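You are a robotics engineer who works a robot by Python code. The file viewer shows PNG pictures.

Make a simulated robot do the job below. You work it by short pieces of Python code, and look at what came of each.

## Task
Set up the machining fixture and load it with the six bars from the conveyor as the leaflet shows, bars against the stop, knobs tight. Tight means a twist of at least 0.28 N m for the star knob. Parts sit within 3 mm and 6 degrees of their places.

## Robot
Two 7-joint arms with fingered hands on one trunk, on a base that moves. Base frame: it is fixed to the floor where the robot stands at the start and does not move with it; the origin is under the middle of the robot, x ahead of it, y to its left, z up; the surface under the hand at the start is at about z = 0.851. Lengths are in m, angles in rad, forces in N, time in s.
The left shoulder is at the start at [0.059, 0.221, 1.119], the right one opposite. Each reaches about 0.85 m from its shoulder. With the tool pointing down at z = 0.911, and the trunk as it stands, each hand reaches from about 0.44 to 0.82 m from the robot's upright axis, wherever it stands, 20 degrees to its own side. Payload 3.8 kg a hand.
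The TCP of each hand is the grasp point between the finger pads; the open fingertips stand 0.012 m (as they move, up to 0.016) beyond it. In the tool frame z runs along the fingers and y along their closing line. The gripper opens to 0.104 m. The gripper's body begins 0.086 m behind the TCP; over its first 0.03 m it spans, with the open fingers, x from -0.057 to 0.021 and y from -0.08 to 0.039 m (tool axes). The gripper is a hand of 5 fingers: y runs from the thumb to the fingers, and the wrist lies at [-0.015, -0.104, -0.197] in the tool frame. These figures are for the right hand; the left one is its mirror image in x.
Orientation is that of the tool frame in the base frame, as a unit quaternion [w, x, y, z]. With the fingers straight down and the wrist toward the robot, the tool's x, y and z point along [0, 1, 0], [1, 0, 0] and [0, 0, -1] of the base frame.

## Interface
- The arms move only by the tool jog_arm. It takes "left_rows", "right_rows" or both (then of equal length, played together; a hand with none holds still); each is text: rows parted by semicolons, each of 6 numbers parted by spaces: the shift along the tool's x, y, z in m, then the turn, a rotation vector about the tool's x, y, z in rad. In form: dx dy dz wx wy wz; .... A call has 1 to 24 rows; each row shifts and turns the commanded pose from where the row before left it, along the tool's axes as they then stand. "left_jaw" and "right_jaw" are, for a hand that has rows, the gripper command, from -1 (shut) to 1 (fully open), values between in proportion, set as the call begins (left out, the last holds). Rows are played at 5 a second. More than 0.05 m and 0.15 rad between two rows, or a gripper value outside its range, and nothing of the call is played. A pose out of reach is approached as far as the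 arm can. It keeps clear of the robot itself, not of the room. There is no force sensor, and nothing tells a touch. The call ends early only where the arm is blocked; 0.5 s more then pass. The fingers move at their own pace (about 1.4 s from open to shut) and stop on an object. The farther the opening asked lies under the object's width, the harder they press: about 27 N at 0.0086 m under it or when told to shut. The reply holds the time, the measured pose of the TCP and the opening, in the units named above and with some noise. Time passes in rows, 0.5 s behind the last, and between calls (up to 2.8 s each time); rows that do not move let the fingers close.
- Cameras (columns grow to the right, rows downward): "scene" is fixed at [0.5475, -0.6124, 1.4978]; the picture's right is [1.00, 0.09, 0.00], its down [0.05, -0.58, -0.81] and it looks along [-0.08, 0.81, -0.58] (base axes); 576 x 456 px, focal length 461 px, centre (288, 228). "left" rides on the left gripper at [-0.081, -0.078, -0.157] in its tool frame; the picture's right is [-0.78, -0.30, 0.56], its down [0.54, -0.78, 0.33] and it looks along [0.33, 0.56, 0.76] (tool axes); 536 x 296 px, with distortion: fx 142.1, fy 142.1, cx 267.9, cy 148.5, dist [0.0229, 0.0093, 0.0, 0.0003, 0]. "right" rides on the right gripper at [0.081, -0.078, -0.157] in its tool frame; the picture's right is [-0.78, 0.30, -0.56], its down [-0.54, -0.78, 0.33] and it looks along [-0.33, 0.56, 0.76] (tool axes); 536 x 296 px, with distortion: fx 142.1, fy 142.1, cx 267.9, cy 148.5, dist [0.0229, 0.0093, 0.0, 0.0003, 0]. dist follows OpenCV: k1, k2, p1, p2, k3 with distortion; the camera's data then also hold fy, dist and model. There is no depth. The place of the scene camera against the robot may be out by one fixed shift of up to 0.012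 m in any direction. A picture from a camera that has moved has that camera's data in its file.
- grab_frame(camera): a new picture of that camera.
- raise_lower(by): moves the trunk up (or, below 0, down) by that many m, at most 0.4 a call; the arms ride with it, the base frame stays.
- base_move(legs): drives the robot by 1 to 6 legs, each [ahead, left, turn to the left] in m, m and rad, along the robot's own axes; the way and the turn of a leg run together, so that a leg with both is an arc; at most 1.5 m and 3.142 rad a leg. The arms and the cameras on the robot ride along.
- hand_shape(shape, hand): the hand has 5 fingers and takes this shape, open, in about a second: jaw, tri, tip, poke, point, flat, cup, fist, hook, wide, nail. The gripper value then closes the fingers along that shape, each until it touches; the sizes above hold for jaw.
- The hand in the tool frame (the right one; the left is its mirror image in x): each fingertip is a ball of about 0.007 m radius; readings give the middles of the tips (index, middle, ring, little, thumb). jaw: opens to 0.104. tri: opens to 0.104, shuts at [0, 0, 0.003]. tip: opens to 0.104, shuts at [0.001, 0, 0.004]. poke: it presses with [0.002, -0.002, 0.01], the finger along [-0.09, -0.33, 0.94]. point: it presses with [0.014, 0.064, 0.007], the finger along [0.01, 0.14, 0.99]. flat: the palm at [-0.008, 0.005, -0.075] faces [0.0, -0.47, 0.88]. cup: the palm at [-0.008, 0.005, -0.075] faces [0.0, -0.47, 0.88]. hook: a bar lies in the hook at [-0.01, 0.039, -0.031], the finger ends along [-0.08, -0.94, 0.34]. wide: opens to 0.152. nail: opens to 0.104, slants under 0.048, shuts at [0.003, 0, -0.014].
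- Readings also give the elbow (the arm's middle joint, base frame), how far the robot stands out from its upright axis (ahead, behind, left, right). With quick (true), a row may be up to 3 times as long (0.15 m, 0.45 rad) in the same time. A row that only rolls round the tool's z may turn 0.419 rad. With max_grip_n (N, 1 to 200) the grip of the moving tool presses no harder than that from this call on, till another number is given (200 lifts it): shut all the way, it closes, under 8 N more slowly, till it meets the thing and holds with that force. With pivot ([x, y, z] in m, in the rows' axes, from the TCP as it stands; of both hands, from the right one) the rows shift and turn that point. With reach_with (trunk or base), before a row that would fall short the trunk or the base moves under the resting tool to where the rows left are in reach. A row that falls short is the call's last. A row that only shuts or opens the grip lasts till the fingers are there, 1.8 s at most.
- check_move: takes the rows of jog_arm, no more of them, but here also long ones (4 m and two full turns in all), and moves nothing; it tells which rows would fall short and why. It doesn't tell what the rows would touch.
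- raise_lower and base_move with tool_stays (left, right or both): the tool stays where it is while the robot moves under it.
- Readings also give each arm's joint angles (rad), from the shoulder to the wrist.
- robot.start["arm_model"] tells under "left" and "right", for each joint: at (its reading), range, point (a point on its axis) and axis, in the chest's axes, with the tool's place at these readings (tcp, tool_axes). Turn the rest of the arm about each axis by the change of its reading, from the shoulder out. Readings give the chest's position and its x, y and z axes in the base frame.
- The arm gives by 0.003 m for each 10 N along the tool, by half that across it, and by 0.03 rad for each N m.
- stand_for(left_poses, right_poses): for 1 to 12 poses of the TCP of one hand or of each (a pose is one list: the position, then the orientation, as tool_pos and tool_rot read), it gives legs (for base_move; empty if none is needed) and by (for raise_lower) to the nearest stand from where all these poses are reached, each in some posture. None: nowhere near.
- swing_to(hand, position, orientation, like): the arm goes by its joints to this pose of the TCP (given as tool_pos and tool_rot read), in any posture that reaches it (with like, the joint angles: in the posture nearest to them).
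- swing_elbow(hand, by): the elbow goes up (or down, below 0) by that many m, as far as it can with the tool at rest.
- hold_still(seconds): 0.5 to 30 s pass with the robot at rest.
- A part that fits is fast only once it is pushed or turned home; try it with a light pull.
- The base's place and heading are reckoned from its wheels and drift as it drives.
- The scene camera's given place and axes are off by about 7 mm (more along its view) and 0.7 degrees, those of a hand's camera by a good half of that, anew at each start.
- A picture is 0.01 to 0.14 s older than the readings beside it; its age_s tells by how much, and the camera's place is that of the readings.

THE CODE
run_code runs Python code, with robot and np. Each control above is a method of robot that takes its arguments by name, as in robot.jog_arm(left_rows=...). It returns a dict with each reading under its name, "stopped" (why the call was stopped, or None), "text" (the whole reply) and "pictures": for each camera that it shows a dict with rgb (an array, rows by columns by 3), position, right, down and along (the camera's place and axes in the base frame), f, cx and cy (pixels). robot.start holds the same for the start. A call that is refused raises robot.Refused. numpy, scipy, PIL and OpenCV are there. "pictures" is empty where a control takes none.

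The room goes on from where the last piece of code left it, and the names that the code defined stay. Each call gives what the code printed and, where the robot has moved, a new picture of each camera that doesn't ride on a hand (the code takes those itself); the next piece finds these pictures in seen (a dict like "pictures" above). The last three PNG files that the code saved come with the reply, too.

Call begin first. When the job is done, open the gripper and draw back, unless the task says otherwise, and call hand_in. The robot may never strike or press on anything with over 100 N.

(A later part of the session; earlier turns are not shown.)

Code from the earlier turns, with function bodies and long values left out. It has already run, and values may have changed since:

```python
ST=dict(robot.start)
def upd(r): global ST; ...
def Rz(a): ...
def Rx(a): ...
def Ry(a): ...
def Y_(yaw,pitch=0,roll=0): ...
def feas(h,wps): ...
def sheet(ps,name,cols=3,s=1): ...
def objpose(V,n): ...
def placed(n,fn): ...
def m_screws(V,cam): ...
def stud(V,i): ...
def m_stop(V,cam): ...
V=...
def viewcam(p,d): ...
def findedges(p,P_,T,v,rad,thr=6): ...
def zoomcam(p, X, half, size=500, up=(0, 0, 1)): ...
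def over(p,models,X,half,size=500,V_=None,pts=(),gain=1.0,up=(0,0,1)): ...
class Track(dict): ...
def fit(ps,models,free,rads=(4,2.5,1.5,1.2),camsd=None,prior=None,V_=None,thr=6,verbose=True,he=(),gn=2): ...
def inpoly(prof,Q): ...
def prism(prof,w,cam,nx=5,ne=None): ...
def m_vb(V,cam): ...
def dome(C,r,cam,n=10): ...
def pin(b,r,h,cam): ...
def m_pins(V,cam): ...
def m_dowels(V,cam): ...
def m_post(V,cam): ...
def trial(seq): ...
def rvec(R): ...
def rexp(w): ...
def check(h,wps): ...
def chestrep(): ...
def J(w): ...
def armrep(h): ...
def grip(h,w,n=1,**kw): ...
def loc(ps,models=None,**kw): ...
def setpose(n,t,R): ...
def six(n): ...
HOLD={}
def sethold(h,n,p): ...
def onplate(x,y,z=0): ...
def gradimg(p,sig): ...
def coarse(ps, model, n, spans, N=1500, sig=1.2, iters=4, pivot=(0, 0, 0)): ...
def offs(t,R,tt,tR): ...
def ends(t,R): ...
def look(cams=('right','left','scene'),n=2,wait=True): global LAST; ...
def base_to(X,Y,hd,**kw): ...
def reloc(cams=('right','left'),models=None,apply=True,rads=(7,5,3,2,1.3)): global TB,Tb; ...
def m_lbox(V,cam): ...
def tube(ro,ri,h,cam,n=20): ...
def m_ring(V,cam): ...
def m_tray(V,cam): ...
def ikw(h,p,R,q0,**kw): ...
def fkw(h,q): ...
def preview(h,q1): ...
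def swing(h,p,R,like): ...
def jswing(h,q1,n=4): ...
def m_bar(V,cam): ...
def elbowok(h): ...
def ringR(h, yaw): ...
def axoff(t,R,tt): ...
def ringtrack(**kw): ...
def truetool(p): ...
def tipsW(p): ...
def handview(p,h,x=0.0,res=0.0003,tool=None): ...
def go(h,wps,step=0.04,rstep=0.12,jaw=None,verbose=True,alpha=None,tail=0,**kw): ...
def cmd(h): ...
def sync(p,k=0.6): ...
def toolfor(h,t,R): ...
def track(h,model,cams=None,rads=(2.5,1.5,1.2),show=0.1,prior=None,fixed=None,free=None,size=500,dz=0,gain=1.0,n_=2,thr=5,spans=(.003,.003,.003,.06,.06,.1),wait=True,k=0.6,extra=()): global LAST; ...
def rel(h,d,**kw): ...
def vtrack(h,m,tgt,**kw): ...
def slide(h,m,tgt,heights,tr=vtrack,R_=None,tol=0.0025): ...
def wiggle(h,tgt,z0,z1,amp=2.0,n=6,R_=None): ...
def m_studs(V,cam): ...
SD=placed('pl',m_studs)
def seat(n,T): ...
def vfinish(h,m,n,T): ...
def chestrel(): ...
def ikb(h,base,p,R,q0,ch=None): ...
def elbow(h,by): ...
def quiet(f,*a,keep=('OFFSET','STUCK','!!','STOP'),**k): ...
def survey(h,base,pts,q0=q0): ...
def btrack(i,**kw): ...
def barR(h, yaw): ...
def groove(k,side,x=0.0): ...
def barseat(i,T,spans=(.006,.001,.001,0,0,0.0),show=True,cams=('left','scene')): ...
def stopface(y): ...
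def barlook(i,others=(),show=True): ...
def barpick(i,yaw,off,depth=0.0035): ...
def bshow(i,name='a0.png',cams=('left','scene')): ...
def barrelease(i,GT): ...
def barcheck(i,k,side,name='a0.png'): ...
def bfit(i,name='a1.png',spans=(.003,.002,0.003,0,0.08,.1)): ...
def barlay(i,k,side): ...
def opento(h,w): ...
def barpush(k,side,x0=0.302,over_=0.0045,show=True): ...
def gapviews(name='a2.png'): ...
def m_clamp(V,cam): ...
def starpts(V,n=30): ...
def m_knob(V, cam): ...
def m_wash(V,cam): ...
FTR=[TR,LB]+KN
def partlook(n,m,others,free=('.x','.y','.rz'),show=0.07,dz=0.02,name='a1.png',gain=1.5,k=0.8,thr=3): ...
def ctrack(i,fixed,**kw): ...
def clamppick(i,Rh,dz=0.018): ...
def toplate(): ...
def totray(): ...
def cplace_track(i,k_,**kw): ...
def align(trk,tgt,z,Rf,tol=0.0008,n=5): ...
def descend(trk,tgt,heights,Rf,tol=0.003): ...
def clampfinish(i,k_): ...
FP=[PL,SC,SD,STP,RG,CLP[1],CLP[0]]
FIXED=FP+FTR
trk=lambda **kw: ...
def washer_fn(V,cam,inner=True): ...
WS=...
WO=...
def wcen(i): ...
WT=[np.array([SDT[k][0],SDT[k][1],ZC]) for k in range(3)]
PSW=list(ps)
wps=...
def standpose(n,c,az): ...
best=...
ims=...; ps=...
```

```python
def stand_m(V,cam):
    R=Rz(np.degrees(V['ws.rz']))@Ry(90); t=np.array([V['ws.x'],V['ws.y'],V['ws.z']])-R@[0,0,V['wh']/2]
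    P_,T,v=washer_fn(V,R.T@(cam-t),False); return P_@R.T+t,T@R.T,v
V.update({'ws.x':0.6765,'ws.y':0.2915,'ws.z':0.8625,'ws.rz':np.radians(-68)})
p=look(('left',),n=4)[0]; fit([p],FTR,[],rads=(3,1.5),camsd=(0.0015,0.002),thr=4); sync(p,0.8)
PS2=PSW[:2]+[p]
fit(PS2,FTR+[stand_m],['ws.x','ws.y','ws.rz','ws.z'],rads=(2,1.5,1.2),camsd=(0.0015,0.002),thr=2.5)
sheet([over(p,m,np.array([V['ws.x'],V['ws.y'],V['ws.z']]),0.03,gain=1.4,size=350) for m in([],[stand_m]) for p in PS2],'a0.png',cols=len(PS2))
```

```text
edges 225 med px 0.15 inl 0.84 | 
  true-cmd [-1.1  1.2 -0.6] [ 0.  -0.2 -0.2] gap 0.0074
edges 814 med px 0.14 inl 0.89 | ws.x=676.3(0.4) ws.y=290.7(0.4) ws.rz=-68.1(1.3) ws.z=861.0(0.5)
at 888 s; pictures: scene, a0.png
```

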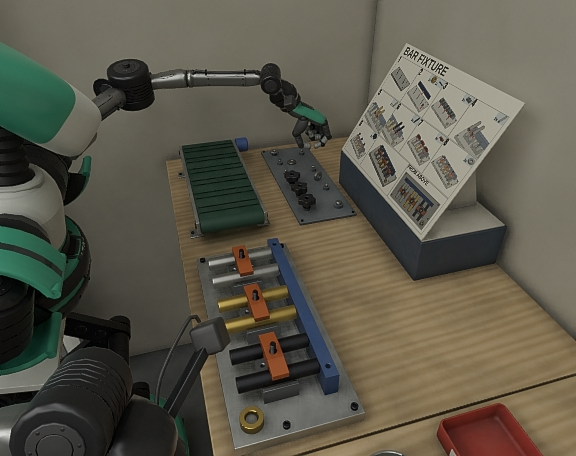

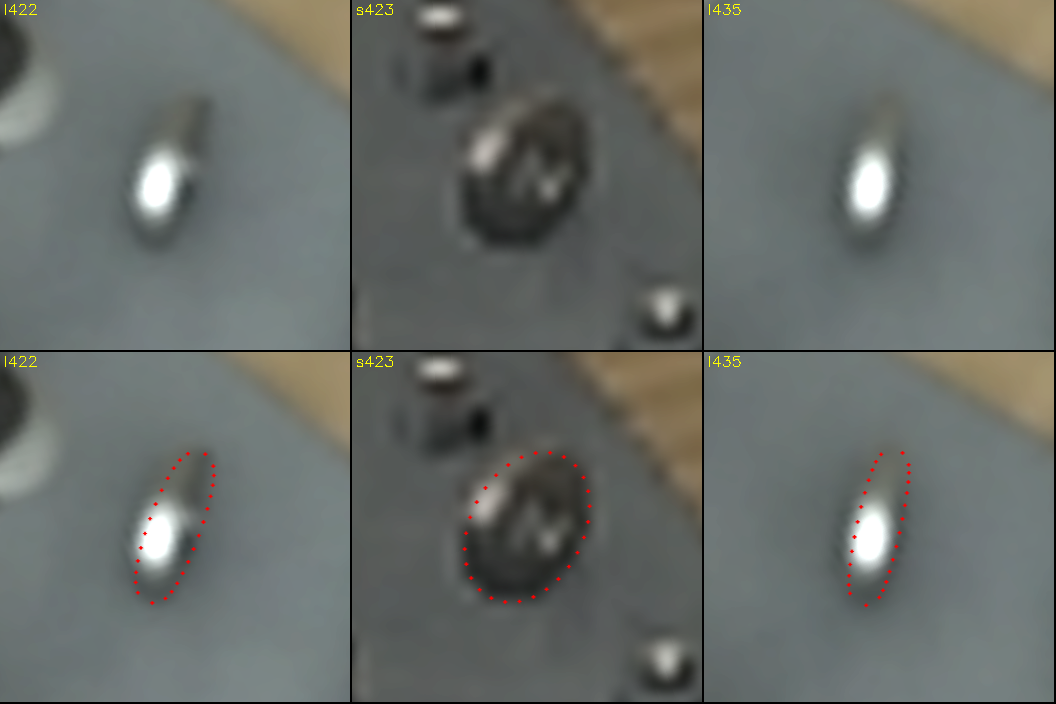

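```python
grip('left',0.003,n=2)
def tipmid(): T=np.array(ST['left_fingertips']); return (T[0]+T[4])/2
tm=tipmid(); Rh=Y_(22); nrm=np.array([-np.sin(np.radians(22)),np.cos(np.radians(22)),0]); cw=np.array([0.6763,0.2907,0.8695])
A=cw-0.018*nrm-Rh@tm; B=cw+0.003*nrm-Rh@tm
wps=[(A+[0,0,0.05],Rh),(A+[0,0,0.02],Rh)]
assert feas('left',wps+[(A,Rh),(B,Rh)])
go('left',wps,step=0.02)
p=look(('left',),n=2)[0]; fit([p],FTR,[],rads=(3,1.5),camsd=(0.0015,0.002),thr=4); sync(p,0.8)
go('left',(A,Rh),step=0.005)
ps=look(('left','scene'),n=2); fit(ps,FTR,[],rads=(3,1.5),camsd=(0.0015,0.002),thr=4); sync(ps[0],0.5)
ims=[over(p,[stand_m],cw,0.05,pts=tipsW(ps[0]),gain=1.4,size=450) for p in ps]
go('left',(B,Rh),step=0.0015,alpha=0)
rel('left',[0,0,0.05],step=0.015)
ps=look(('left','scene'),n=3); fit(ps,FTR,[],rads=(3,1.5),camsd=(0.0015,0.002),thr=4); sync(ps[0],0.5)
ims+=[over(p,[],cw,0.06,pts=tipsW(ps[0]),gain=1.4,size=450) for p in ps]
sheet(ims,'a0.png',cols=2)
```

```text
grip 0.0034 [[-0.004, 0.0087, -0.0131], [0.0095, -0.0031, -0.0478], [0.0246, -0.0074, -0.0548], [0.0364, -0.0084, -0.0608], [-0.0031, -0.0094, -0.0142]]
l t=890 pos [0.6843 0.2782 0.8751] err [ 2.3  0.8 -0.7] rot [-0.2  0.5  0. ] gap 0.0029 q [ 2.01  0.74 -2.02  1.14  1.35 -0.93  0.93]
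edges 122 med px 0.27 inl 0.63 | 
  true-cmd [-1.3 -0.1 -0.9] [-0.1  0.4 -0.2] gap 0.0029
l t=892 pos [0.6831 0.2765 0.8578] err [ 1.1 -0.9  2. ] rot [ 0.2 -0.2  0.3] gap 0.0029 q [ 1.98  0.74 -2.03  1.15  1.3  -0.9   0.98]
edges 429 med px 0.17 inl 0.80 | 
  true-cmd [ 0.8 -0.8  0.2] [ 0.  -0.1  0.4] gap 0.0029
l t=896 pos [0.6723 0.2966 0.8545] err [-1.9 -0.3 -1.3] rot [ 0.2 -0.2  0.4] gap 0.0029 q [ 2.02  0.79 -2.07  1.2   1.31 -0.88  0.96]
l t=897 pos [0.6738 0.2966 0.9052] err [-0.4 -0.3 -0.6] rot [ 0.2 -0.2  0.3] gap 0.0029 q [ 2.08  0.8  -2.02  1.2   1.35 -0.98  0.9 ]
edges 464 med px 0.17 inl 0.82 | 
  true-cmd [-0.5 -0.1  0.1] [-0.1 -0.3  0.4] gap 0.0029
at 898 s; pictures: scene, a0.png
```

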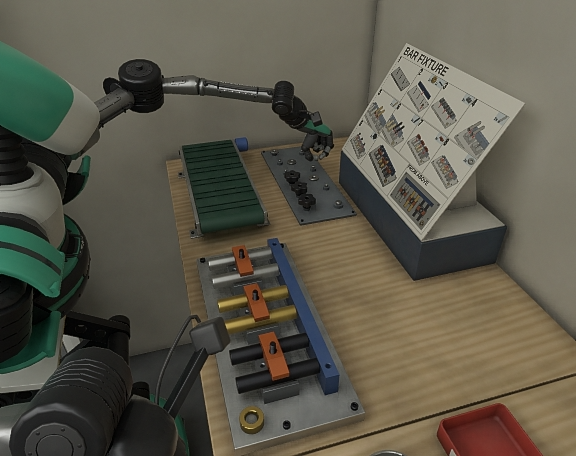

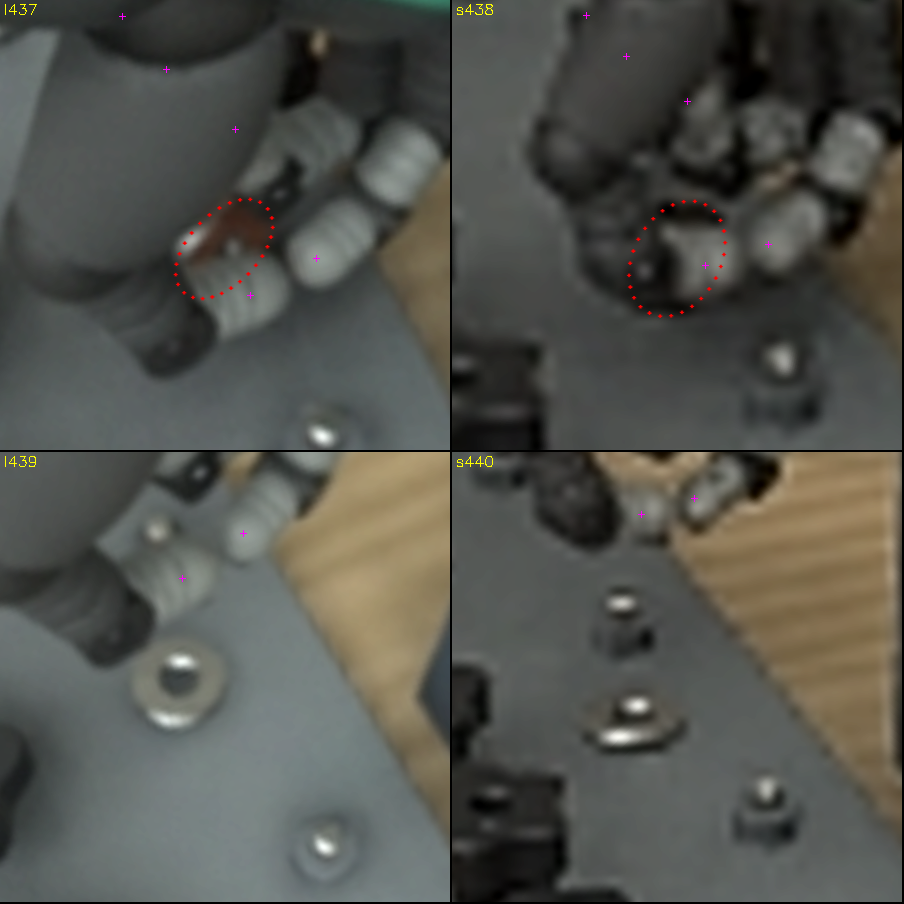

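```python
setpose('w0',np.array([0.668,0.305,0.8485]),np.eye(3))
b,sc=coarse(ps,WO[0],'w0',(0.012,0.012,0.0005,0.001,0.001,0.001),N=2000); print(sc,wcen(0))
t_,_=objpose(V,'w0'); setpose('w0',np.r_[t_[:2],0.8485],np.eye(3))
fit(ps,FTR+[WO[0]],['w0.x','w0.y','w0.z'],rads=(2,1.5,1.2),camsd=(0.0015,0.002),thr=3)
sheet([over(p,[WS[0]],wcen(0),0.08,gain=1.4,size=500) for p in ps],'a0.png',cols=2)
print(ST.keys()); print({k:ST[k] for k in ST if 'stand' in k or 'chest' in k or 'base' in k})
c=wcen(0)
for yaw in(-45,-35,-25):
    print(yaw,feas('left',[(c+[0,0,0.04],Y_(yaw)),(c+[0,0,-0.013],Y_(yaw))]))
```

```text
0.3835348872228742 [0.6692 0.3008 0.8503]
edges 508 med px 0.16 inl 0.87 | w0.x=669.3(0.3) w0.y=303.7(0.6) w0.z=846.7(0.6)
dict_keys(['stopped', 'text', 'clock', 'left_tool_pos', 'left_tool_rot', 'left_finger_gap', 'left_shape', 'left_fingertips', 'left_joint angles', 'left_elbow', 'right_tool_pos', 'right_tool_rot', 'right_finger_gap', 'right_shape', 'right_fingertips', 'right_joint angles', 'right_elbow', 'trunk travel left (down, up)', 'robot x, y, heading', 'stands out', 'chest position', 'chest axes', 'pictures', 'arm_model', "left joints allow a turn about the tool's z of", 'left hand out of reach, approached as far as the arm can', "right joints allow a turn about the tool's z of"])
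{'stands out': [0.761, 0.341, 0.484, 0.644], 'chest position': [0.0345, -0.0641, 1.0937], 'chest axes': [[0.9075, 0.3624, -0.2122], [-0.3709, 0.9287, 0.0001], [0.197, 0.0786, 0.9772]]}
-45 True
-35 True
-25 True
at 898 s; pictures: scene, a0.png
```

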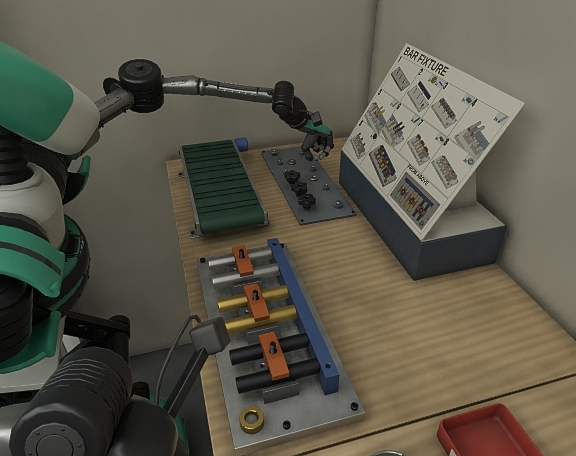

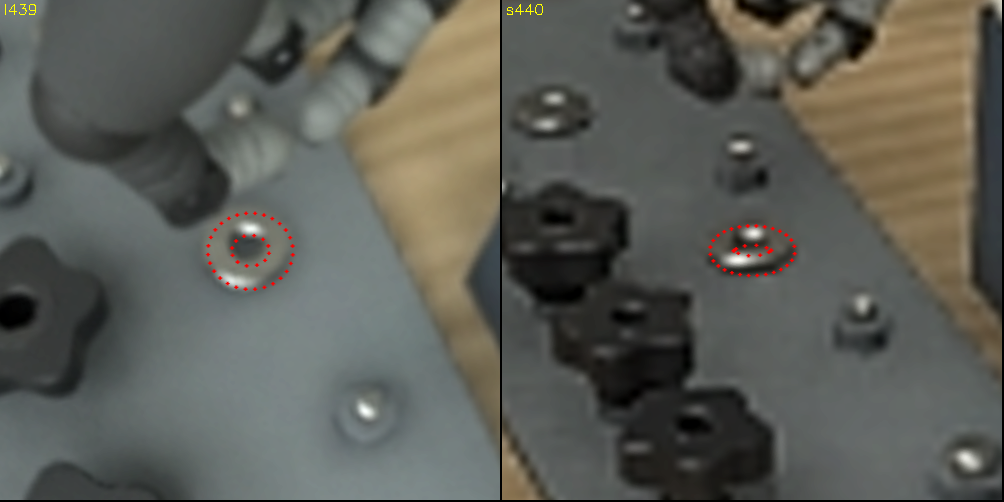

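```python
ZT=0.8485
def nailhover(i,Rh,h=0.035):
    n='w%d'%i; c=wcen(i); tm=np.array([-0.0013,0,-0.0145])
    wps=[(np.r_[c[:2],max(cmd('left')[0][2],c[2]+h+0.01)],Rh),(c+[0,0,h]-Rh@tm,Rh)]
    assert feas('left',wps)
    go('left',wps,step=0.02,jaw=J(0.038),max_grip_n=200); opento('left',0.038)
    ps=look(('left','scene'),n=4); fit(ps,FTR+[WO[i]],[n+'.x',n+'.y'],rads=(2.5,1.5,1.2),camsd=(0.0015,0.002),thr=3); sync(ps[0],0.8)
    sheet([over(p,[WS[i]],wcen(i)+[0,0,0.01],0.07,pts=tipsW(ps[0]),gain=1.4,size=500) for p in ps],'a1.png',cols=2); armrep('left')
    return ps
V['w0.z']=0.848
Rh=Y_(-40); ps=nailhover(0,Rh)
```

```text
l t=901 pos [0.6671 0.3043 0.8686] err [-3.  -0.4 -2.4] rot [ 0.2 -0.2 -0. ] gap 0.0373 q [ 1.76  0.74 -1.59  0.68  2.08 -1.09 -0.9 ]
edges 541 med px 0.17 inl 0.81 | w0.x=671.1(0.3) w0.y=304.5(0.3)
  true-cmd [-1.7 -0.3 -0.2] [ 0.3 -0.2 -0.1] gap 0.0373
  l elbow [0.272 0.329 1.079] wrist [0.596 0.381 1.066]
at 901 s; pictures: scene, a1.png
```

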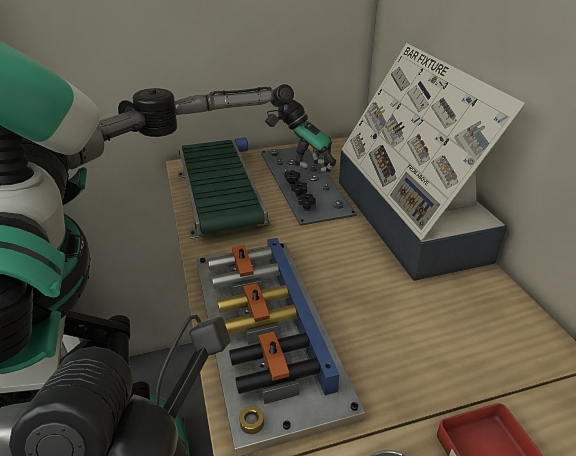

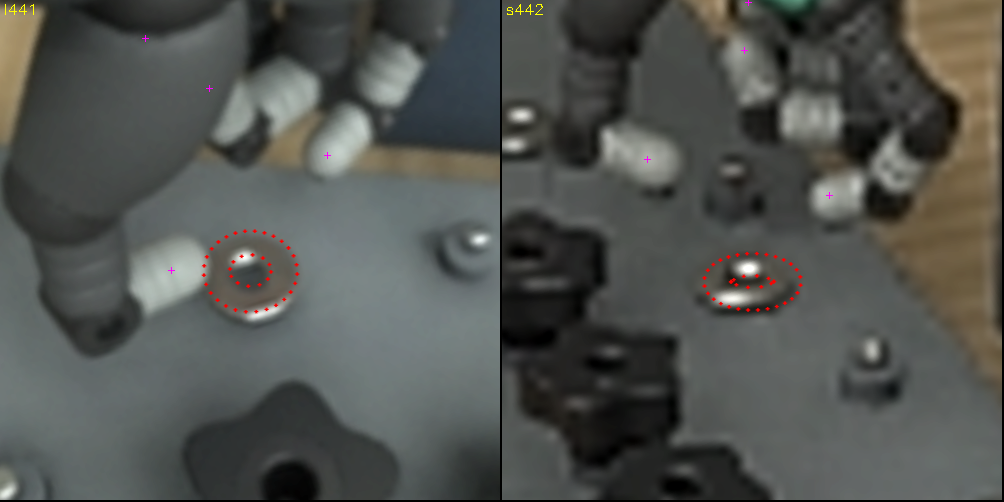

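```python
print(ps[0].keys())
def chroma(p,g=6):
    q={k:v for k,v in p.items() if not (isinstance(k,str) and k.startswith('g')) and not isinstance(k,tuple)}
    im=p['rgb'].astype(np.float32); d=(im[...,0]-im[...,2])/(im.mean(2)+20)*130
    q['rgb']=np.repeat(np.clip(128+g*d,0,255)[...,None],3,2).astype(p['rgb'].dtype); return q
sheet([over(chroma(p),[WS[0]],wcen(0),0.03,size=500) for p in ps],'a0.png',cols=2)
```

```text
dict_keys(['position', 'right', 'down', 'along', 'f', 'cx', 'cy', 'fy', 'dist', 'model', 'age_s', 'rgb', 'R0', 'p0', 'tool', 'q', 'tips', 'cam', 'id', 'base', 'd'])
at 901 s; pictures: a0.png
```

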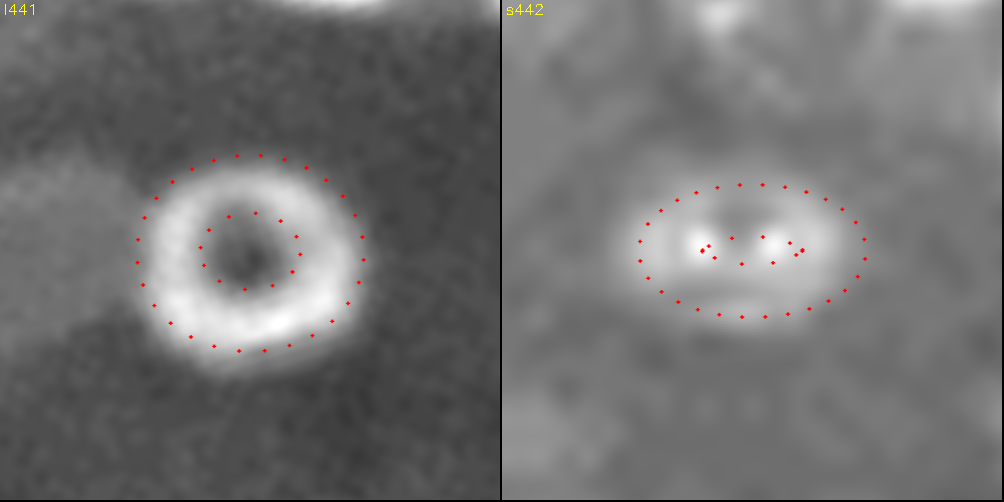

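```python
def chroma(p,g=5):
    q={k:v for k,v in p.items() if not k.startswith('G')}
    im=p['rgb'].astype(np.float32); d=(im[...,0]-im[...,2])/(im.mean(2)+20)*130
    q['rgb']=np.repeat(np.clip(128+g*d,0,255)[...,None],3,2).astype(np.uint8); return q
def wfit(ps,i,free=('.x','.y')):
    cs=[chroma(p) for p in ps]; fit(cs,[WO[i]],['w%d'%i+k for k in free],rads=(2.5,2,1.5),camsd=None,thr=4); return cs
cs=wfit(ps,0)
ims=[over(p,[WS[0]],wcen(0),0.03,size=400) for p in cs]
def naildown(i,Rh,zs,dz=0.004):
    c=wcen(i); tm=np.array([-0.0013,0,-0.0145])
    go('left',(np.r_[c[:2],zs+0.016]-Rh@tm,Rh),step=0.008)
    p=look(('left',),n=2)[0]; fit([p],FTR,[],rads=(3,1.5),camsd=(0.0015,0.002),thr=4,verbose=False); sync(p,0.7)
    go('left',(np.r_[c[:2],zs+dz]-Rh@tm,Rh),step=0.003,alpha=0)
    ps=look(('left','scene'),n=2); fit(ps,FTR,[],rads=(3,1.5),camsd=(0.0015,0.002),thr=4,verbose=False)
    print('tips-c',((tipsW(ps[0])[[0,4]]-np.r_[c[:2],zs])*1e3).round(1), ST['left_fingertips'])
    return ps
ps=naildown(0,Rh,ZT)
ims+=[over(p,[WS[0]],wcen(0),0.05,pts=tipsW(ps[0]),gain=1.4,size=400) for p in ps]
sheet(ims,'a0.png',cols=2)
```

```text
edges 56 med px 0.32 inl 0.57 | w0.x=669.0(0.2) w0.y=304.2(0.2)
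l t=902 pos [0.6697 0.3042 0.8505] err [-0.2 -1.   0.5] rot [ 0.1 -0.2 -0. ] gap 0.0373 q [ 1.72  0.72 -1.57  0.64  2.08 -1.07 -0.94]
  true-cmd [ 0.7 -0.4  0. ] [-0.3 -0.1 -0.2] gap 0.0373
l t=904 pos [0.6715 0.3054 0.8416] err [1.6 0.2 3.6] rot [ 0.1 -0.3  0. ] gap 0.038 q [ 1.7   0.7  -1.56  0.61  2.09 -1.06 -0.96]
tips-c [[ 20.3 -18.2   6.7]
 [-20.6  16.7   7.7]] [[-0.0024, 0.0262, -0.0139], [0.0095, -0.0031, -0.0478], [0.0246, -0.0074, -0.0548], [0.0364, -0.0084, -0.0608], [-0.002, -0.0276, -0.015]]
at 905 s; pictures: scene, a0.png
```

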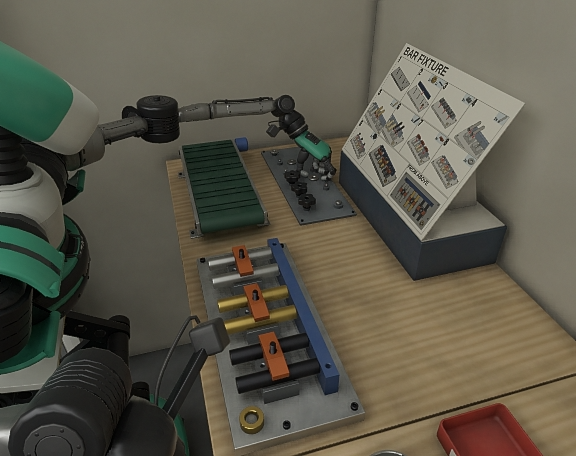

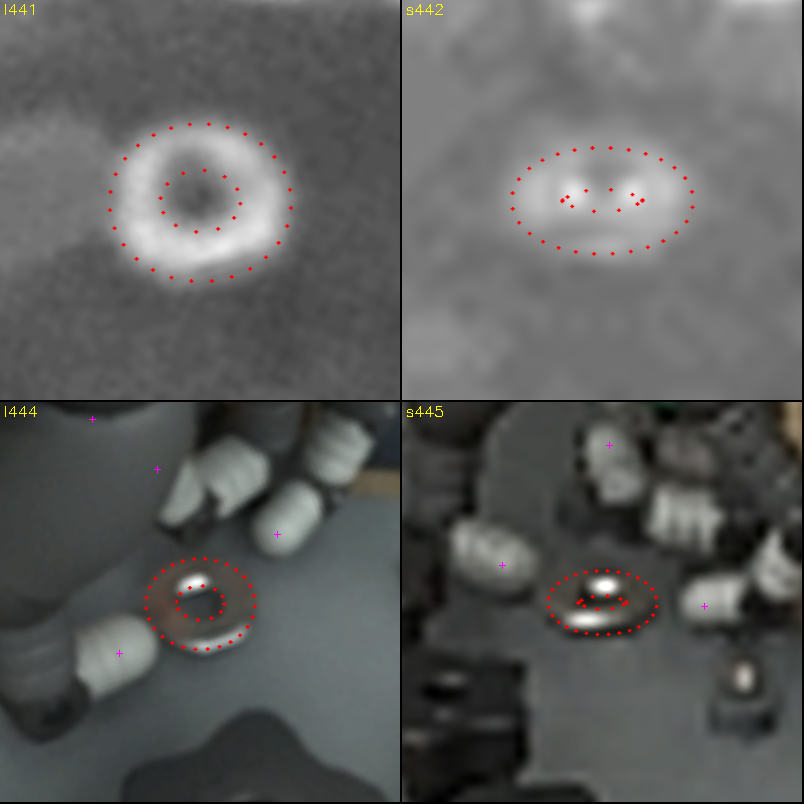

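```python
r=upd(robot.jog_arm(left_rows='0 0 0 0 0 0',left_jaw=-1,max_grip_n=5)); print(ST['left_finger_gap'],ST['left_fingertips'])
grip('left',0.0,n=2)
def snap(ims,fixed,X=None,half=0.035,size=330,models=()):
    ps=look(('left','scene'),n=2); fit(ps,fixed,[],rads=(3,1.5),camsd=(0.0015,0.002),thr=4,verbose=False)
    T=tipsW(ps[0]); c=(T[0]+T[4])/2 if X is None else X
    ims+=[over(p,list(models),c,half,pts=T,gain=1.5,size=size) for p in ps]; print('t',ST['clock'],'gap',ST['left_finger_gap'],np.array(ST['left_fingertips'])[[0,4]].tolist()); return ps
ims=[]; snap(ims,FTR)
rel('left',[0,0,0.016],step=0.008,alpha=0); snap(ims,FTR)
upd(robot.hold_still(seconds=6)); snap(ims,FTR)
sheet([ims[i] for i in(0,2,4,1,3,5)],'a0.png',cols=3)
```

```text
0.0264 [[-0.0039, 0.0181, -0.014], [0.0095, -0.0031, -0.0478], [0.0246, -0.0074, -0.0548], [0.0364, -0.0084, -0.0608], [-0.0022, -0.021, -0.0143]]
 grip 0.0222 [[-0.0039, 0.0181, -0.014], [0.0092, -0.0031, -0.0536], [0.0253, -0.0065, -0.0608], [0.0364, -0.0073, -0.0677], [-0.0024, -0.0187, -0.0146]]
t 906.9 gap 0.0222 [[-0.0039, 0.0181, -0.014], [-0.0024, -0.0187, -0.0146]]
l t=908 pos [0.6693 0.3053 0.8561] err [-0.6  0.1  2.1] rot [ 0.1 -0.1 -0.1] gap 0.0214 q [ 1.74  0.72 -1.64  0.63  2.13 -1.06 -0.95]
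t 908.3 gap 0.0214 [[-0.0024, 0.0185, -0.0149], [-0.0024, -0.0187, -0.0146]]
t 914.8 gap 0.0207 [[-0.0029, 0.017, -0.0137], [-0.0019, -0.0198, -0.0136]]
at 915 s; pictures: scene, a0.png
```

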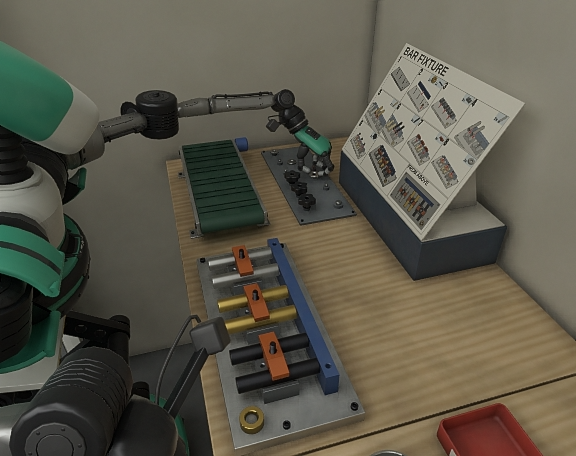

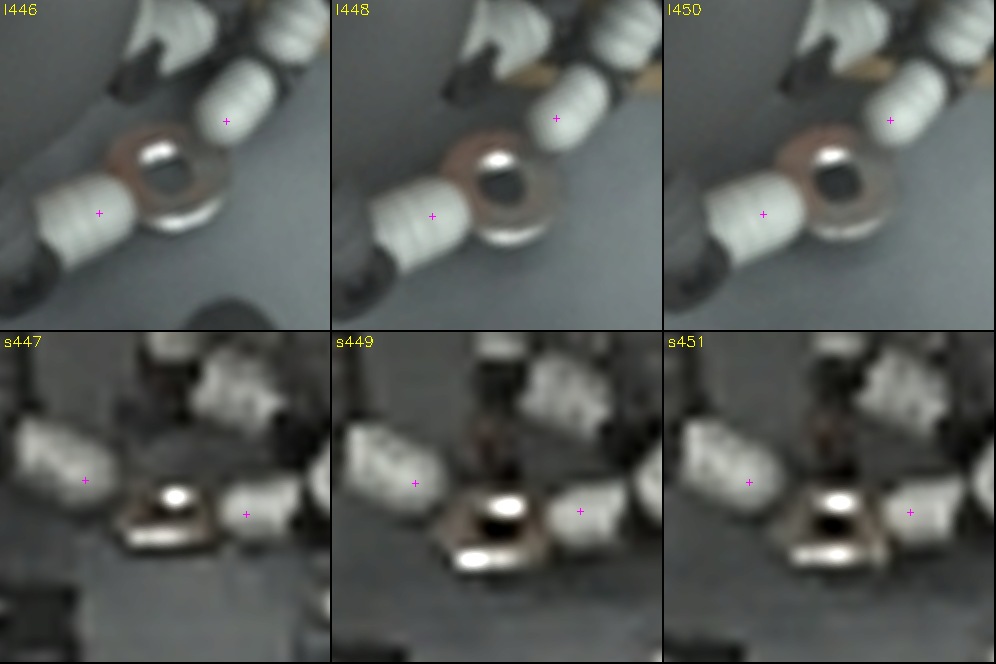

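```python
def wcoarse(ps,i,spans,use='rgb'):
    cs=[chroma(p) for p in ps] if use=='c' else ps
    return coarse(cs,WS[i],'w%d'%i,spans,N=2500,pivot=(0,0,V['wh']/2))
def wreport(i,p):
    t,R=truetool(p); c=wcen(i); n=objpose(V,'w%d'%i)[1][:,2]
    print('W in tool',(R.T@(c-t)*1e3).round(1),'normal(tool)',(R.T@n).round(3),'world',c.round(4),n.round(3))
ps=LAST; T=tipsW(ps[0]); setpose('w0',(T[0]+T[4])/2-[0,0,0.005+V['wh']/2],np.eye(3))
b,sc=wcoarse(ps,0,(0.003,0.003,0.003,0.35,0.35,0.001),'c'); wreport(0,ps[0])
cs=wfit(ps,0,('.x','.y','.z','.rx','.ry')); wreport(0,ps[0])
ims=[over(p,[WS[0]],wcen(0),0.03,size=330,gain=g) for p,g in zip(cs+ps,(1,1,1.5,1.5))]
p0,R0_=cmd('left')
go('left',[(p0+[-0.015,0.01,0.01],R0_),(p0+[0,0,0.0],R0_),(p0+[-0.015,0.01,0.01],R0_),(p0+[0,0,0.004],R0_)],step=0.02,alpha=0)
snap(ims,FTR,half=0.03)
sheet(ims,'a0.png',cols=4)
```

```text
W in tool [-0.2  2.2 -6.2] normal(tool) [-0.308  0.151 -0.939] world [0.6724 0.3043 0.8615] [-0.083 -0.336  0.938]
edges 55 med px 0.38 inl 0.51 | w0.x=669.7(0.3) w0.y=303.3(0.2) w0.z=861.7(0.4) w0.rx=24.6(1.9) w0.ry=2.7(1.6)
W in tool [-3.5  1.5 -8.7] normal(tool) [-0.293  0.296 -0.909] world [0.6697 0.3022 0.864 ] [ 0.037 -0.417  0.908]
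l t=917 pos [0.6732 0.3053 0.8592] err [3.3 0.  1.2] rot [ 0.1 -0.1 -0.1] gap 0.0207 q [ 1.74  0.7  -1.6   0.6   2.11 -1.08 -0.95]
t 917.1 gap 0.0207 [[-0.0029, 0.017, -0.0137], [-0.0019, -0.0198, -0.0136]]
at 917 s; pictures: scene, a0.png
```

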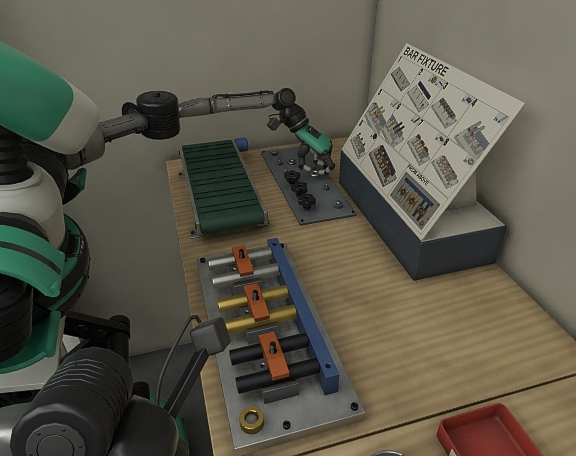

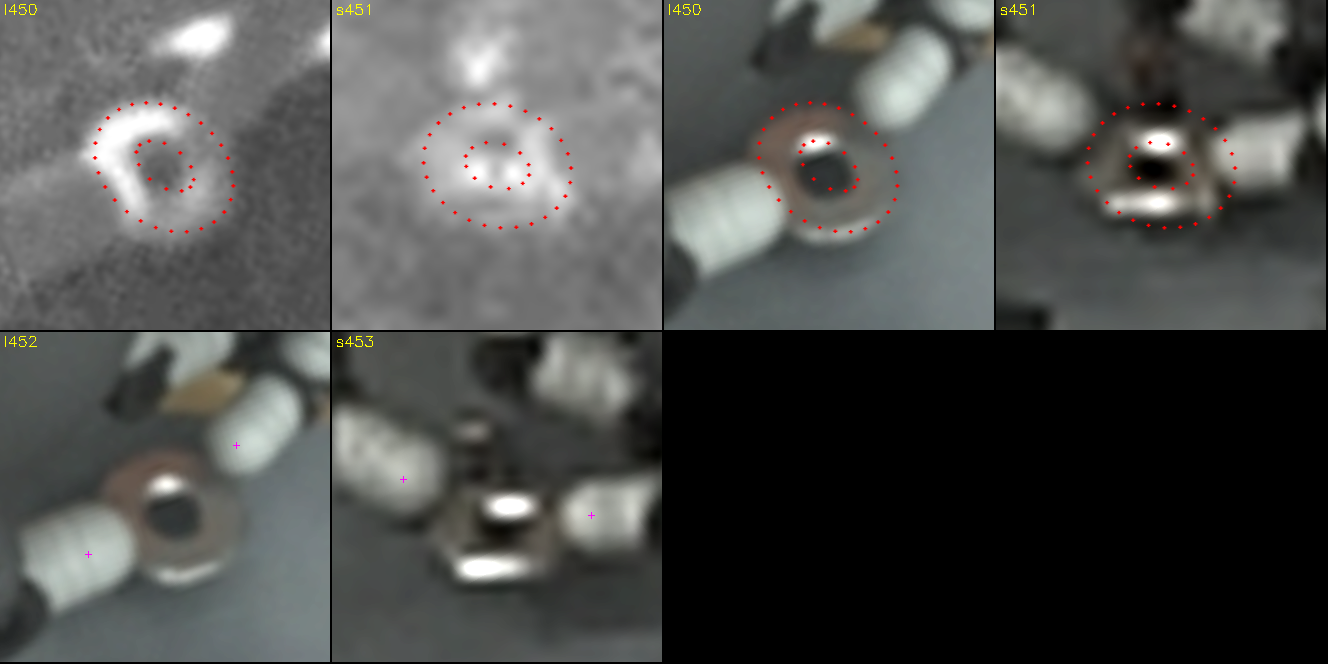

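```python
def held(lo=0.016): 
    g=ST['left_finger_gap']; assert g>lo, 'lost? gap %.4f'%g
def lowcarry():
    p0,R0_=cmd('left')
    go('left',[(np.r_[p0[:2],0.895],R0_)],step=0.008); held()
    go('left',[([0.64,0.22,0.90],Y_(-10)),([0.62,0.10,0.90],Y_(0))],step=0.014,rstep=0.07); held()
    base_to(-0.10,-0.36,0); held(); reloc(('left',),FIXED); armrep('left')
lowcarry()
ims=[]; snap(ims,FIXED,half=0.03,size=500); sheet(ims,'a0.png',cols=2)
```

```text
l t=919 pos [0.6711 0.3059 0.896 ] err [1.2 0.7 1. ] rot [ 0.1 -0.1  0. ] gap 0.0207 q [ 1.8   0.72 -1.59  0.63  2.08 -1.14 -0.9 ]
l t=922 pos [0.6221 0.1011 0.9   ] err [2.1 1.1 0. ] rot [-0.1  0.1  0.2] gap 0.0207 q [ 2.13  0.7  -2.    1.57  1.29 -0.96  1.01]
base [-0.0977 -0.3563  0.5578] t 926.3
edges 109 med px 0.11 inl 0.90 | 
454 left [-0.5  1.9 -1.5] [-0.04  0.32 -0.05]
reloc [-0.5  1.9  0. ] -0.05
  l elbow [0.2   0.036 1.155] wrist [ 0.449 -0.171  1.099]
t 927.3 gap 0.0214 [[-0.0017, 0.0182, -0.0135], [-0.0021, -0.0185, -0.0147]]
at 927 s; pictures: scene, a0.png
```

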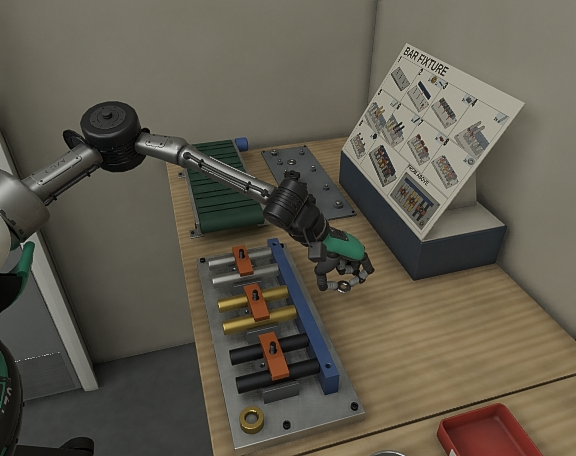

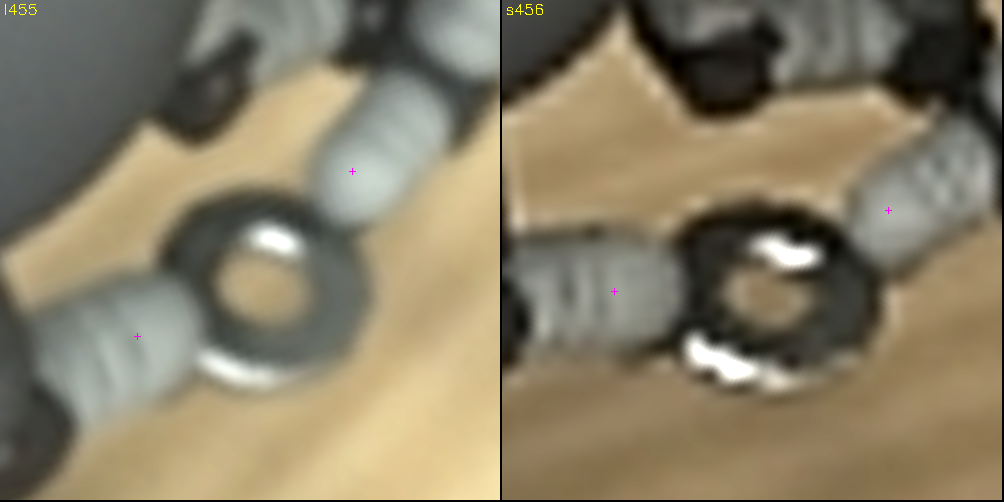

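```python
def washer_flat(V,cam):
    # flat-rim ring: outer silhouette (far top edge, near bottom edge), hole silhouette (far bottom edge, near top edge)
    out=[]
    for Rm,sg,n_ in((V['wo'],1,32),(V['wi'],-1,16)):
        th=(np.arange(n_)+.5)*2*np.pi/n_; e=np.c_[np.cos(th),np.sin(th),0*th]; T=np.c_[-np.sin(th),np.cos(th),0*th]
        for z in(0,1):
            P_=Rm*e+[0,0,z*V['wh']]; d=cam-P_; near=(d*e).sum(1)>0
            v=(near if z==0 else ~near) if sg>0 else (~near if z==0 else near)
            if sg<0:
                q=P_+d*(((1-z)*V['wh']-P_[:,2])/d[:,2])[:,None]; v=v&(np.hypot(q[:,0],q[:,1])<Rm*1.0)
            out.append((P_,T,v))
    return tuple(np.concatenate(x) for x in zip(*out))
WF=[placed('w%d'%i,washer_flat) for i in range(3)]
ps=look(('left','scene'),n=5); fit(ps,FIXED,[],rads=(3,1.5),camsd=(0.0015,0.002),thr=4)
T=tipsW(ps[0]); setpose('w0',(T[0]+T[4])/2-[0,0,0.005+V['wh']/2],Rx(15))
cs=[chroma(p,1.6) for p in ps]
for p in cs: p['rgb']=np.clip((p['rgb'].astype(int)-110)*1.5,0,255).astype(np.uint8)
coarse(cs,WF[0],'w0',(0.003,0.003,0.003,0.3,0.3,0.001),N=2500,pivot=(0,0,V['wh']/2))
fit(cs,[WF[0]],['w0.x','w0.y','w0.z','w0.rx','w0.ry','wo','wi','wh'],rads=(2,1.5,1.2),camsd=None,thr=8); wreport(0,ps[0])
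sheet([over(p,[WF[0]],wcen(0),0.025,size=450) for p in cs+ps],'a0.png',cols=2)
```

```text
edges 925 med px 0.15 inl 0.84 | 
edges 81 med px 0.20 inl 0.75 | w0.x=555.2(0.3) w0.y=-187.7(0.4) w0.z=902.3(0.7) w0.rx=7.9(1.9) w0.ry=0.9(2.1) wo=12.5(0.2) wi=6.7(0.3) wh=2.3(0.9)
W in tool [-2.2  1.7 -4.6] normal(tool) [-0.138  0.008 -0.99 ] world [ 0.5552 -0.1878  0.9034] [ 0.016 -0.138  0.99 ]
at 928 s; pictures: scene, a0.png
```

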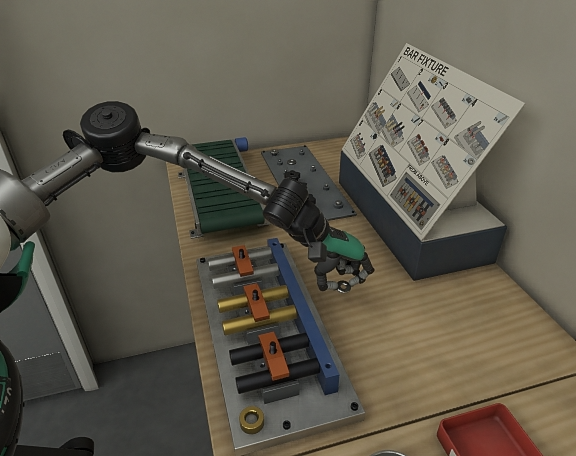

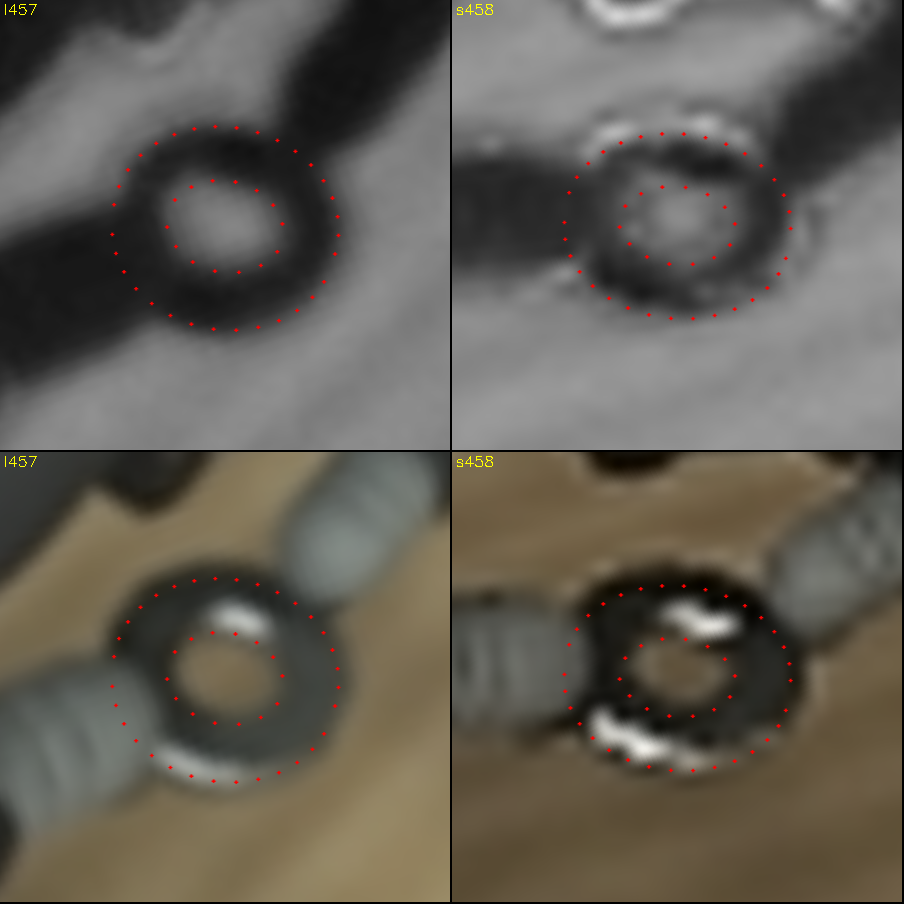

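```python
def lin(p,g=2.5):
    q={k:v for k,v in p.items() if not k.startswith('G')}
    im=p['rgb'].astype(np.float32); d=(im[...,0]-im[...,2])
    q['rgb']=np.repeat(np.clip(40+g*d,0,255)[...,None],3,2).astype(np.uint8); return q
ims=[]
for S in([lin(p) for p in ps],ps):
    V['wo']=0.0138; V['wi']=0.006; V['wh']=0.004
    fit(S,[WF[0]],['w0.x','w0.y','w0.z','w0.rx','w0.ry','wo','wi','wh'],rads=(1.5,1.2,1.0),camsd=None,thr=8); wreport(0,ps[0])
    ims+=[over(p,[WF[0]],wcen(0),0.025,size=450) for p in S]
sheet(ims,'a0.png',cols=2)
```

```text
edges 78 med px 0.12 inl 0.94 | w0.x=554.9(0.3) w0.y=-188.0(0.4) w0.z=904.1(0.7) w0.rx=9.2(1.8) w0.ry=0.6(1.9) wo=13.7(0.2) wi=5.4(0.3) wh=2.1(0.9)
W in tool [-2.5  1.3 -6.3] normal(tool) [-0.161  0.003 -0.987] world [ 0.5549 -0.1882  0.9052] [ 0.011 -0.16   0.987]
edges 82 med px 0.11 inl 0.93 | w0.x=555.0(0.3) w0.y=-188.4(0.4) w0.z=905.3(0.8) w0.rx=11.6(1.9) w0.ry=0.7(1.9) wo=13.7(0.2) wi=5.4(0.3) wh=0.9(0.9)
W in tool [-2.8  1.4 -6.9] normal(tool) [-0.202  0.006 -0.979] world [ 0.555  -0.1885  0.9057] [ 0.013 -0.202  0.979]
at 928 s; pictures: a0.png
```

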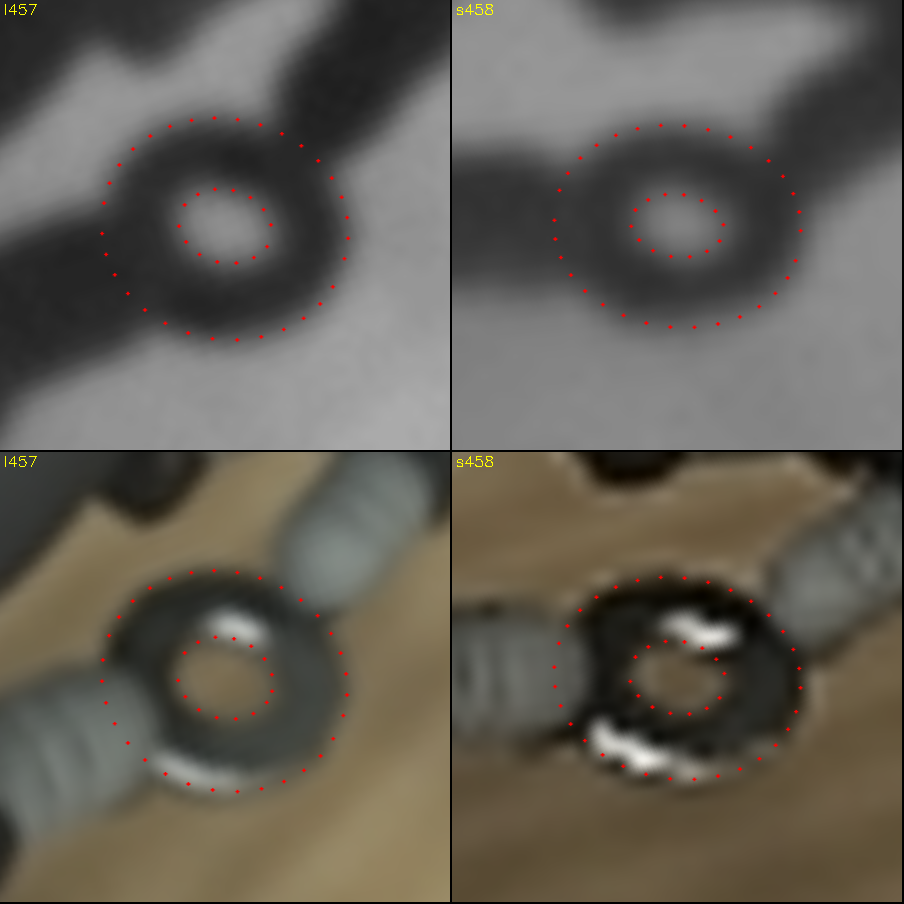

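```python
V['wo']=0.0138; V['wi']=0.0056; V['wh']=0.003
W5=['.x','.y','.z','.rx','.ry']
def wtrack(i,fixed=None,free=W5,spans=None,show=0.03,n=4,k=0.5,prior=None,extra=()):
    nm,tr,Rr=HOLD['left']; ps=look(('left','scene'),n=n); fit(ps,fixed or FIXED,[],rads=(3,1.5),camsd=(0.0015,0.002),thr=4,verbose=False)
    t,R=truetool(ps[0]); setpose(nm,t+R@tr,R@Rr); S=[lin(p) for p in ps]
    if spans is not None: coarse(S,WF[i],nm,spans,N=2000,pivot=(0,0,V['wh']/2))
    if free:
        fit(S,[WF[i]],[nm+k_ for k_ in free],rads=(1.5,1.2,1.0),camsd=None,thr=8,**({'prior':{nm+k_:v for k_,v in prior.items()}} if prior else {}))
        sethold('left',nm,ps[0])
    wreport(i,ps[0]); sync(ps[0],k)
    if show: sheet([over(p,[WF[i]]+list(extra),wcen(i),show,size=450,gain=g) for p,g in zip(ps+S,(1.5,1.5,1,1))],'a0.png',cols=2)
    return objpose(V,nm)
fit([lin(p) for p in ps],[WF[0]],['w0'+k_ for k_ in W5],rads=(1.5,1.2,1.0),camsd=None,thr=8); sethold('left','w0',ps[0])
Rw=ringR('left',0)
go('left',toolfor('left',np.array([0.555,-0.25,0.905]),Rw),step=0.012,rstep=0.04); held()
wtrack(0,spans=(.002,.002,.002,.15,.15,.001))
```

```text
edges 78 med px 0.12 inl 0.87 | w0.x=555.1(0.3) w0.y=-187.6(0.3) w0.z=903.1(0.5) w0.rx=7.5(1.4) w0.ry=1.8(1.5)
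  hold [-2.   1.6 -4.2] [1.4 7.5 0.1]
l t=930 pos [ 0.5522 -0.2493  0.9   ] err [-1.3 -0.7 -0.5] rot [-0.   0.   0.3] gap 0.0214 q [ 2.1   0.64 -1.96  1.59  1.27 -0.9   1.17]
edges 77 med px 0.12 inl 0.90 | w0.x=551.7(0.3) w0.y=-252.5(0.3) w0.z=906.1(0.4) w0.rx=0.7(1.2) w0.ry=-0.4(1.4)
  hold [-2.5  1.  -4.9] [1.  8.1 0.4]
W in tool [-2.7  1.  -6.4] normal(tool) [-0.141  0.016 -0.99 ] world [ 0.5517 -0.2526  0.9076] [-0.007 -0.013  1.   ]
  true-cmd [-2.2 -1.8  0.5] [0.1 0.1 0. ] gap 0.0214
at 930 s; pictures: scene, a0.png
```

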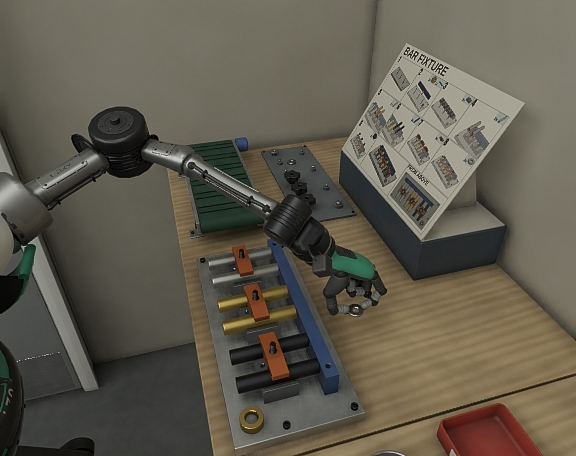

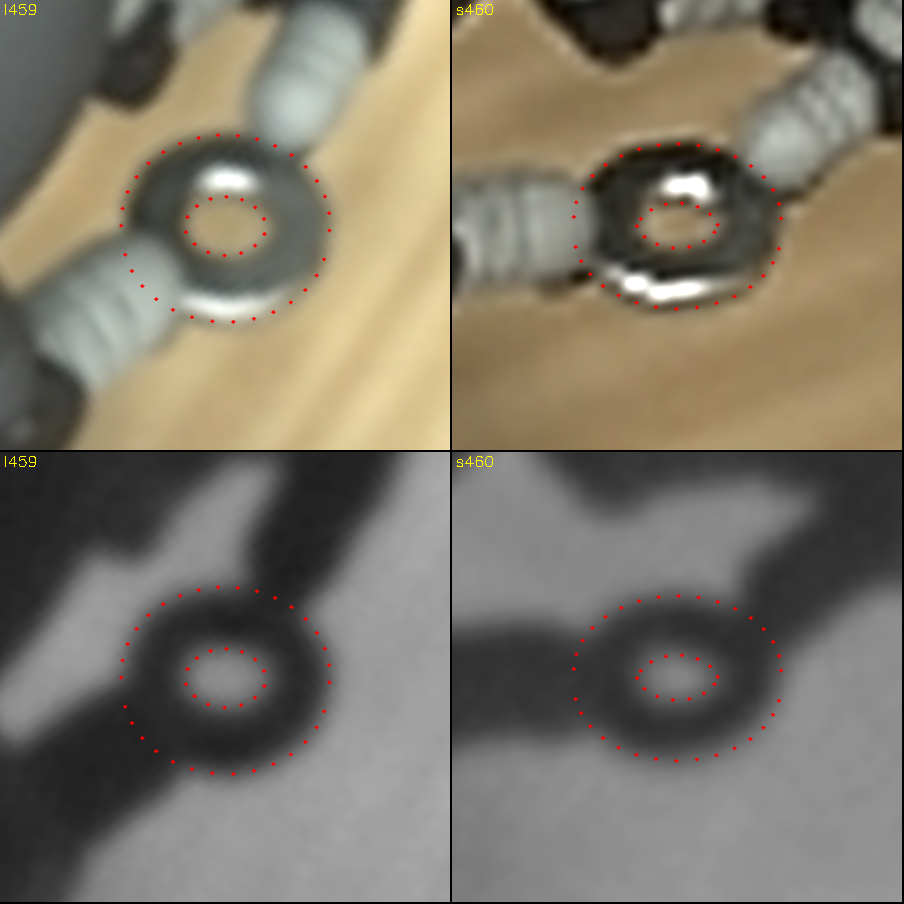

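```python
H0=HOLD['left']; Rw=ringR('left',0)
wps=[toolfor('left',np.array([0.54,-0.26,0.96]),Rw),toolfor('left',WT[2]+[0,0,0.039],Rw),toolfor('left',WT[2]+[0,0,0.026],Rw)]
assert feas('left',wps)
go('left',wps,step=0.012); held()
t_,R=wtrack(0,fixed=FP,free=None,extra=[SD],show=0.035); axoff(t_,R,WT[2])
```

```text
l t=936 pos [ 0.3897 -0.3069  0.9417] err [ 1.7 -0.9 -0.1] rot [ 0.1  0.2 -0.1] gap 0.0213 q [ 2.3   0.74 -1.92  2.18  1.22 -1.16  1.59]
W in tool [-2.7  1.  -6.4] normal(tool) [-0.141  0.016 -0.99 ] world [ 0.3891 -0.3089  0.9471] [ 0.004 -0.     1.   ]
  true-cmd [-0.6 -0.8 -1.3] [-0.   0.1 -0.2] gap 0.0213
OFFSET mm [ 0.1 -1.2 24.6] tilt [ 0.2 -0. ]
at 936 s; pictures: scene, a0.png
```

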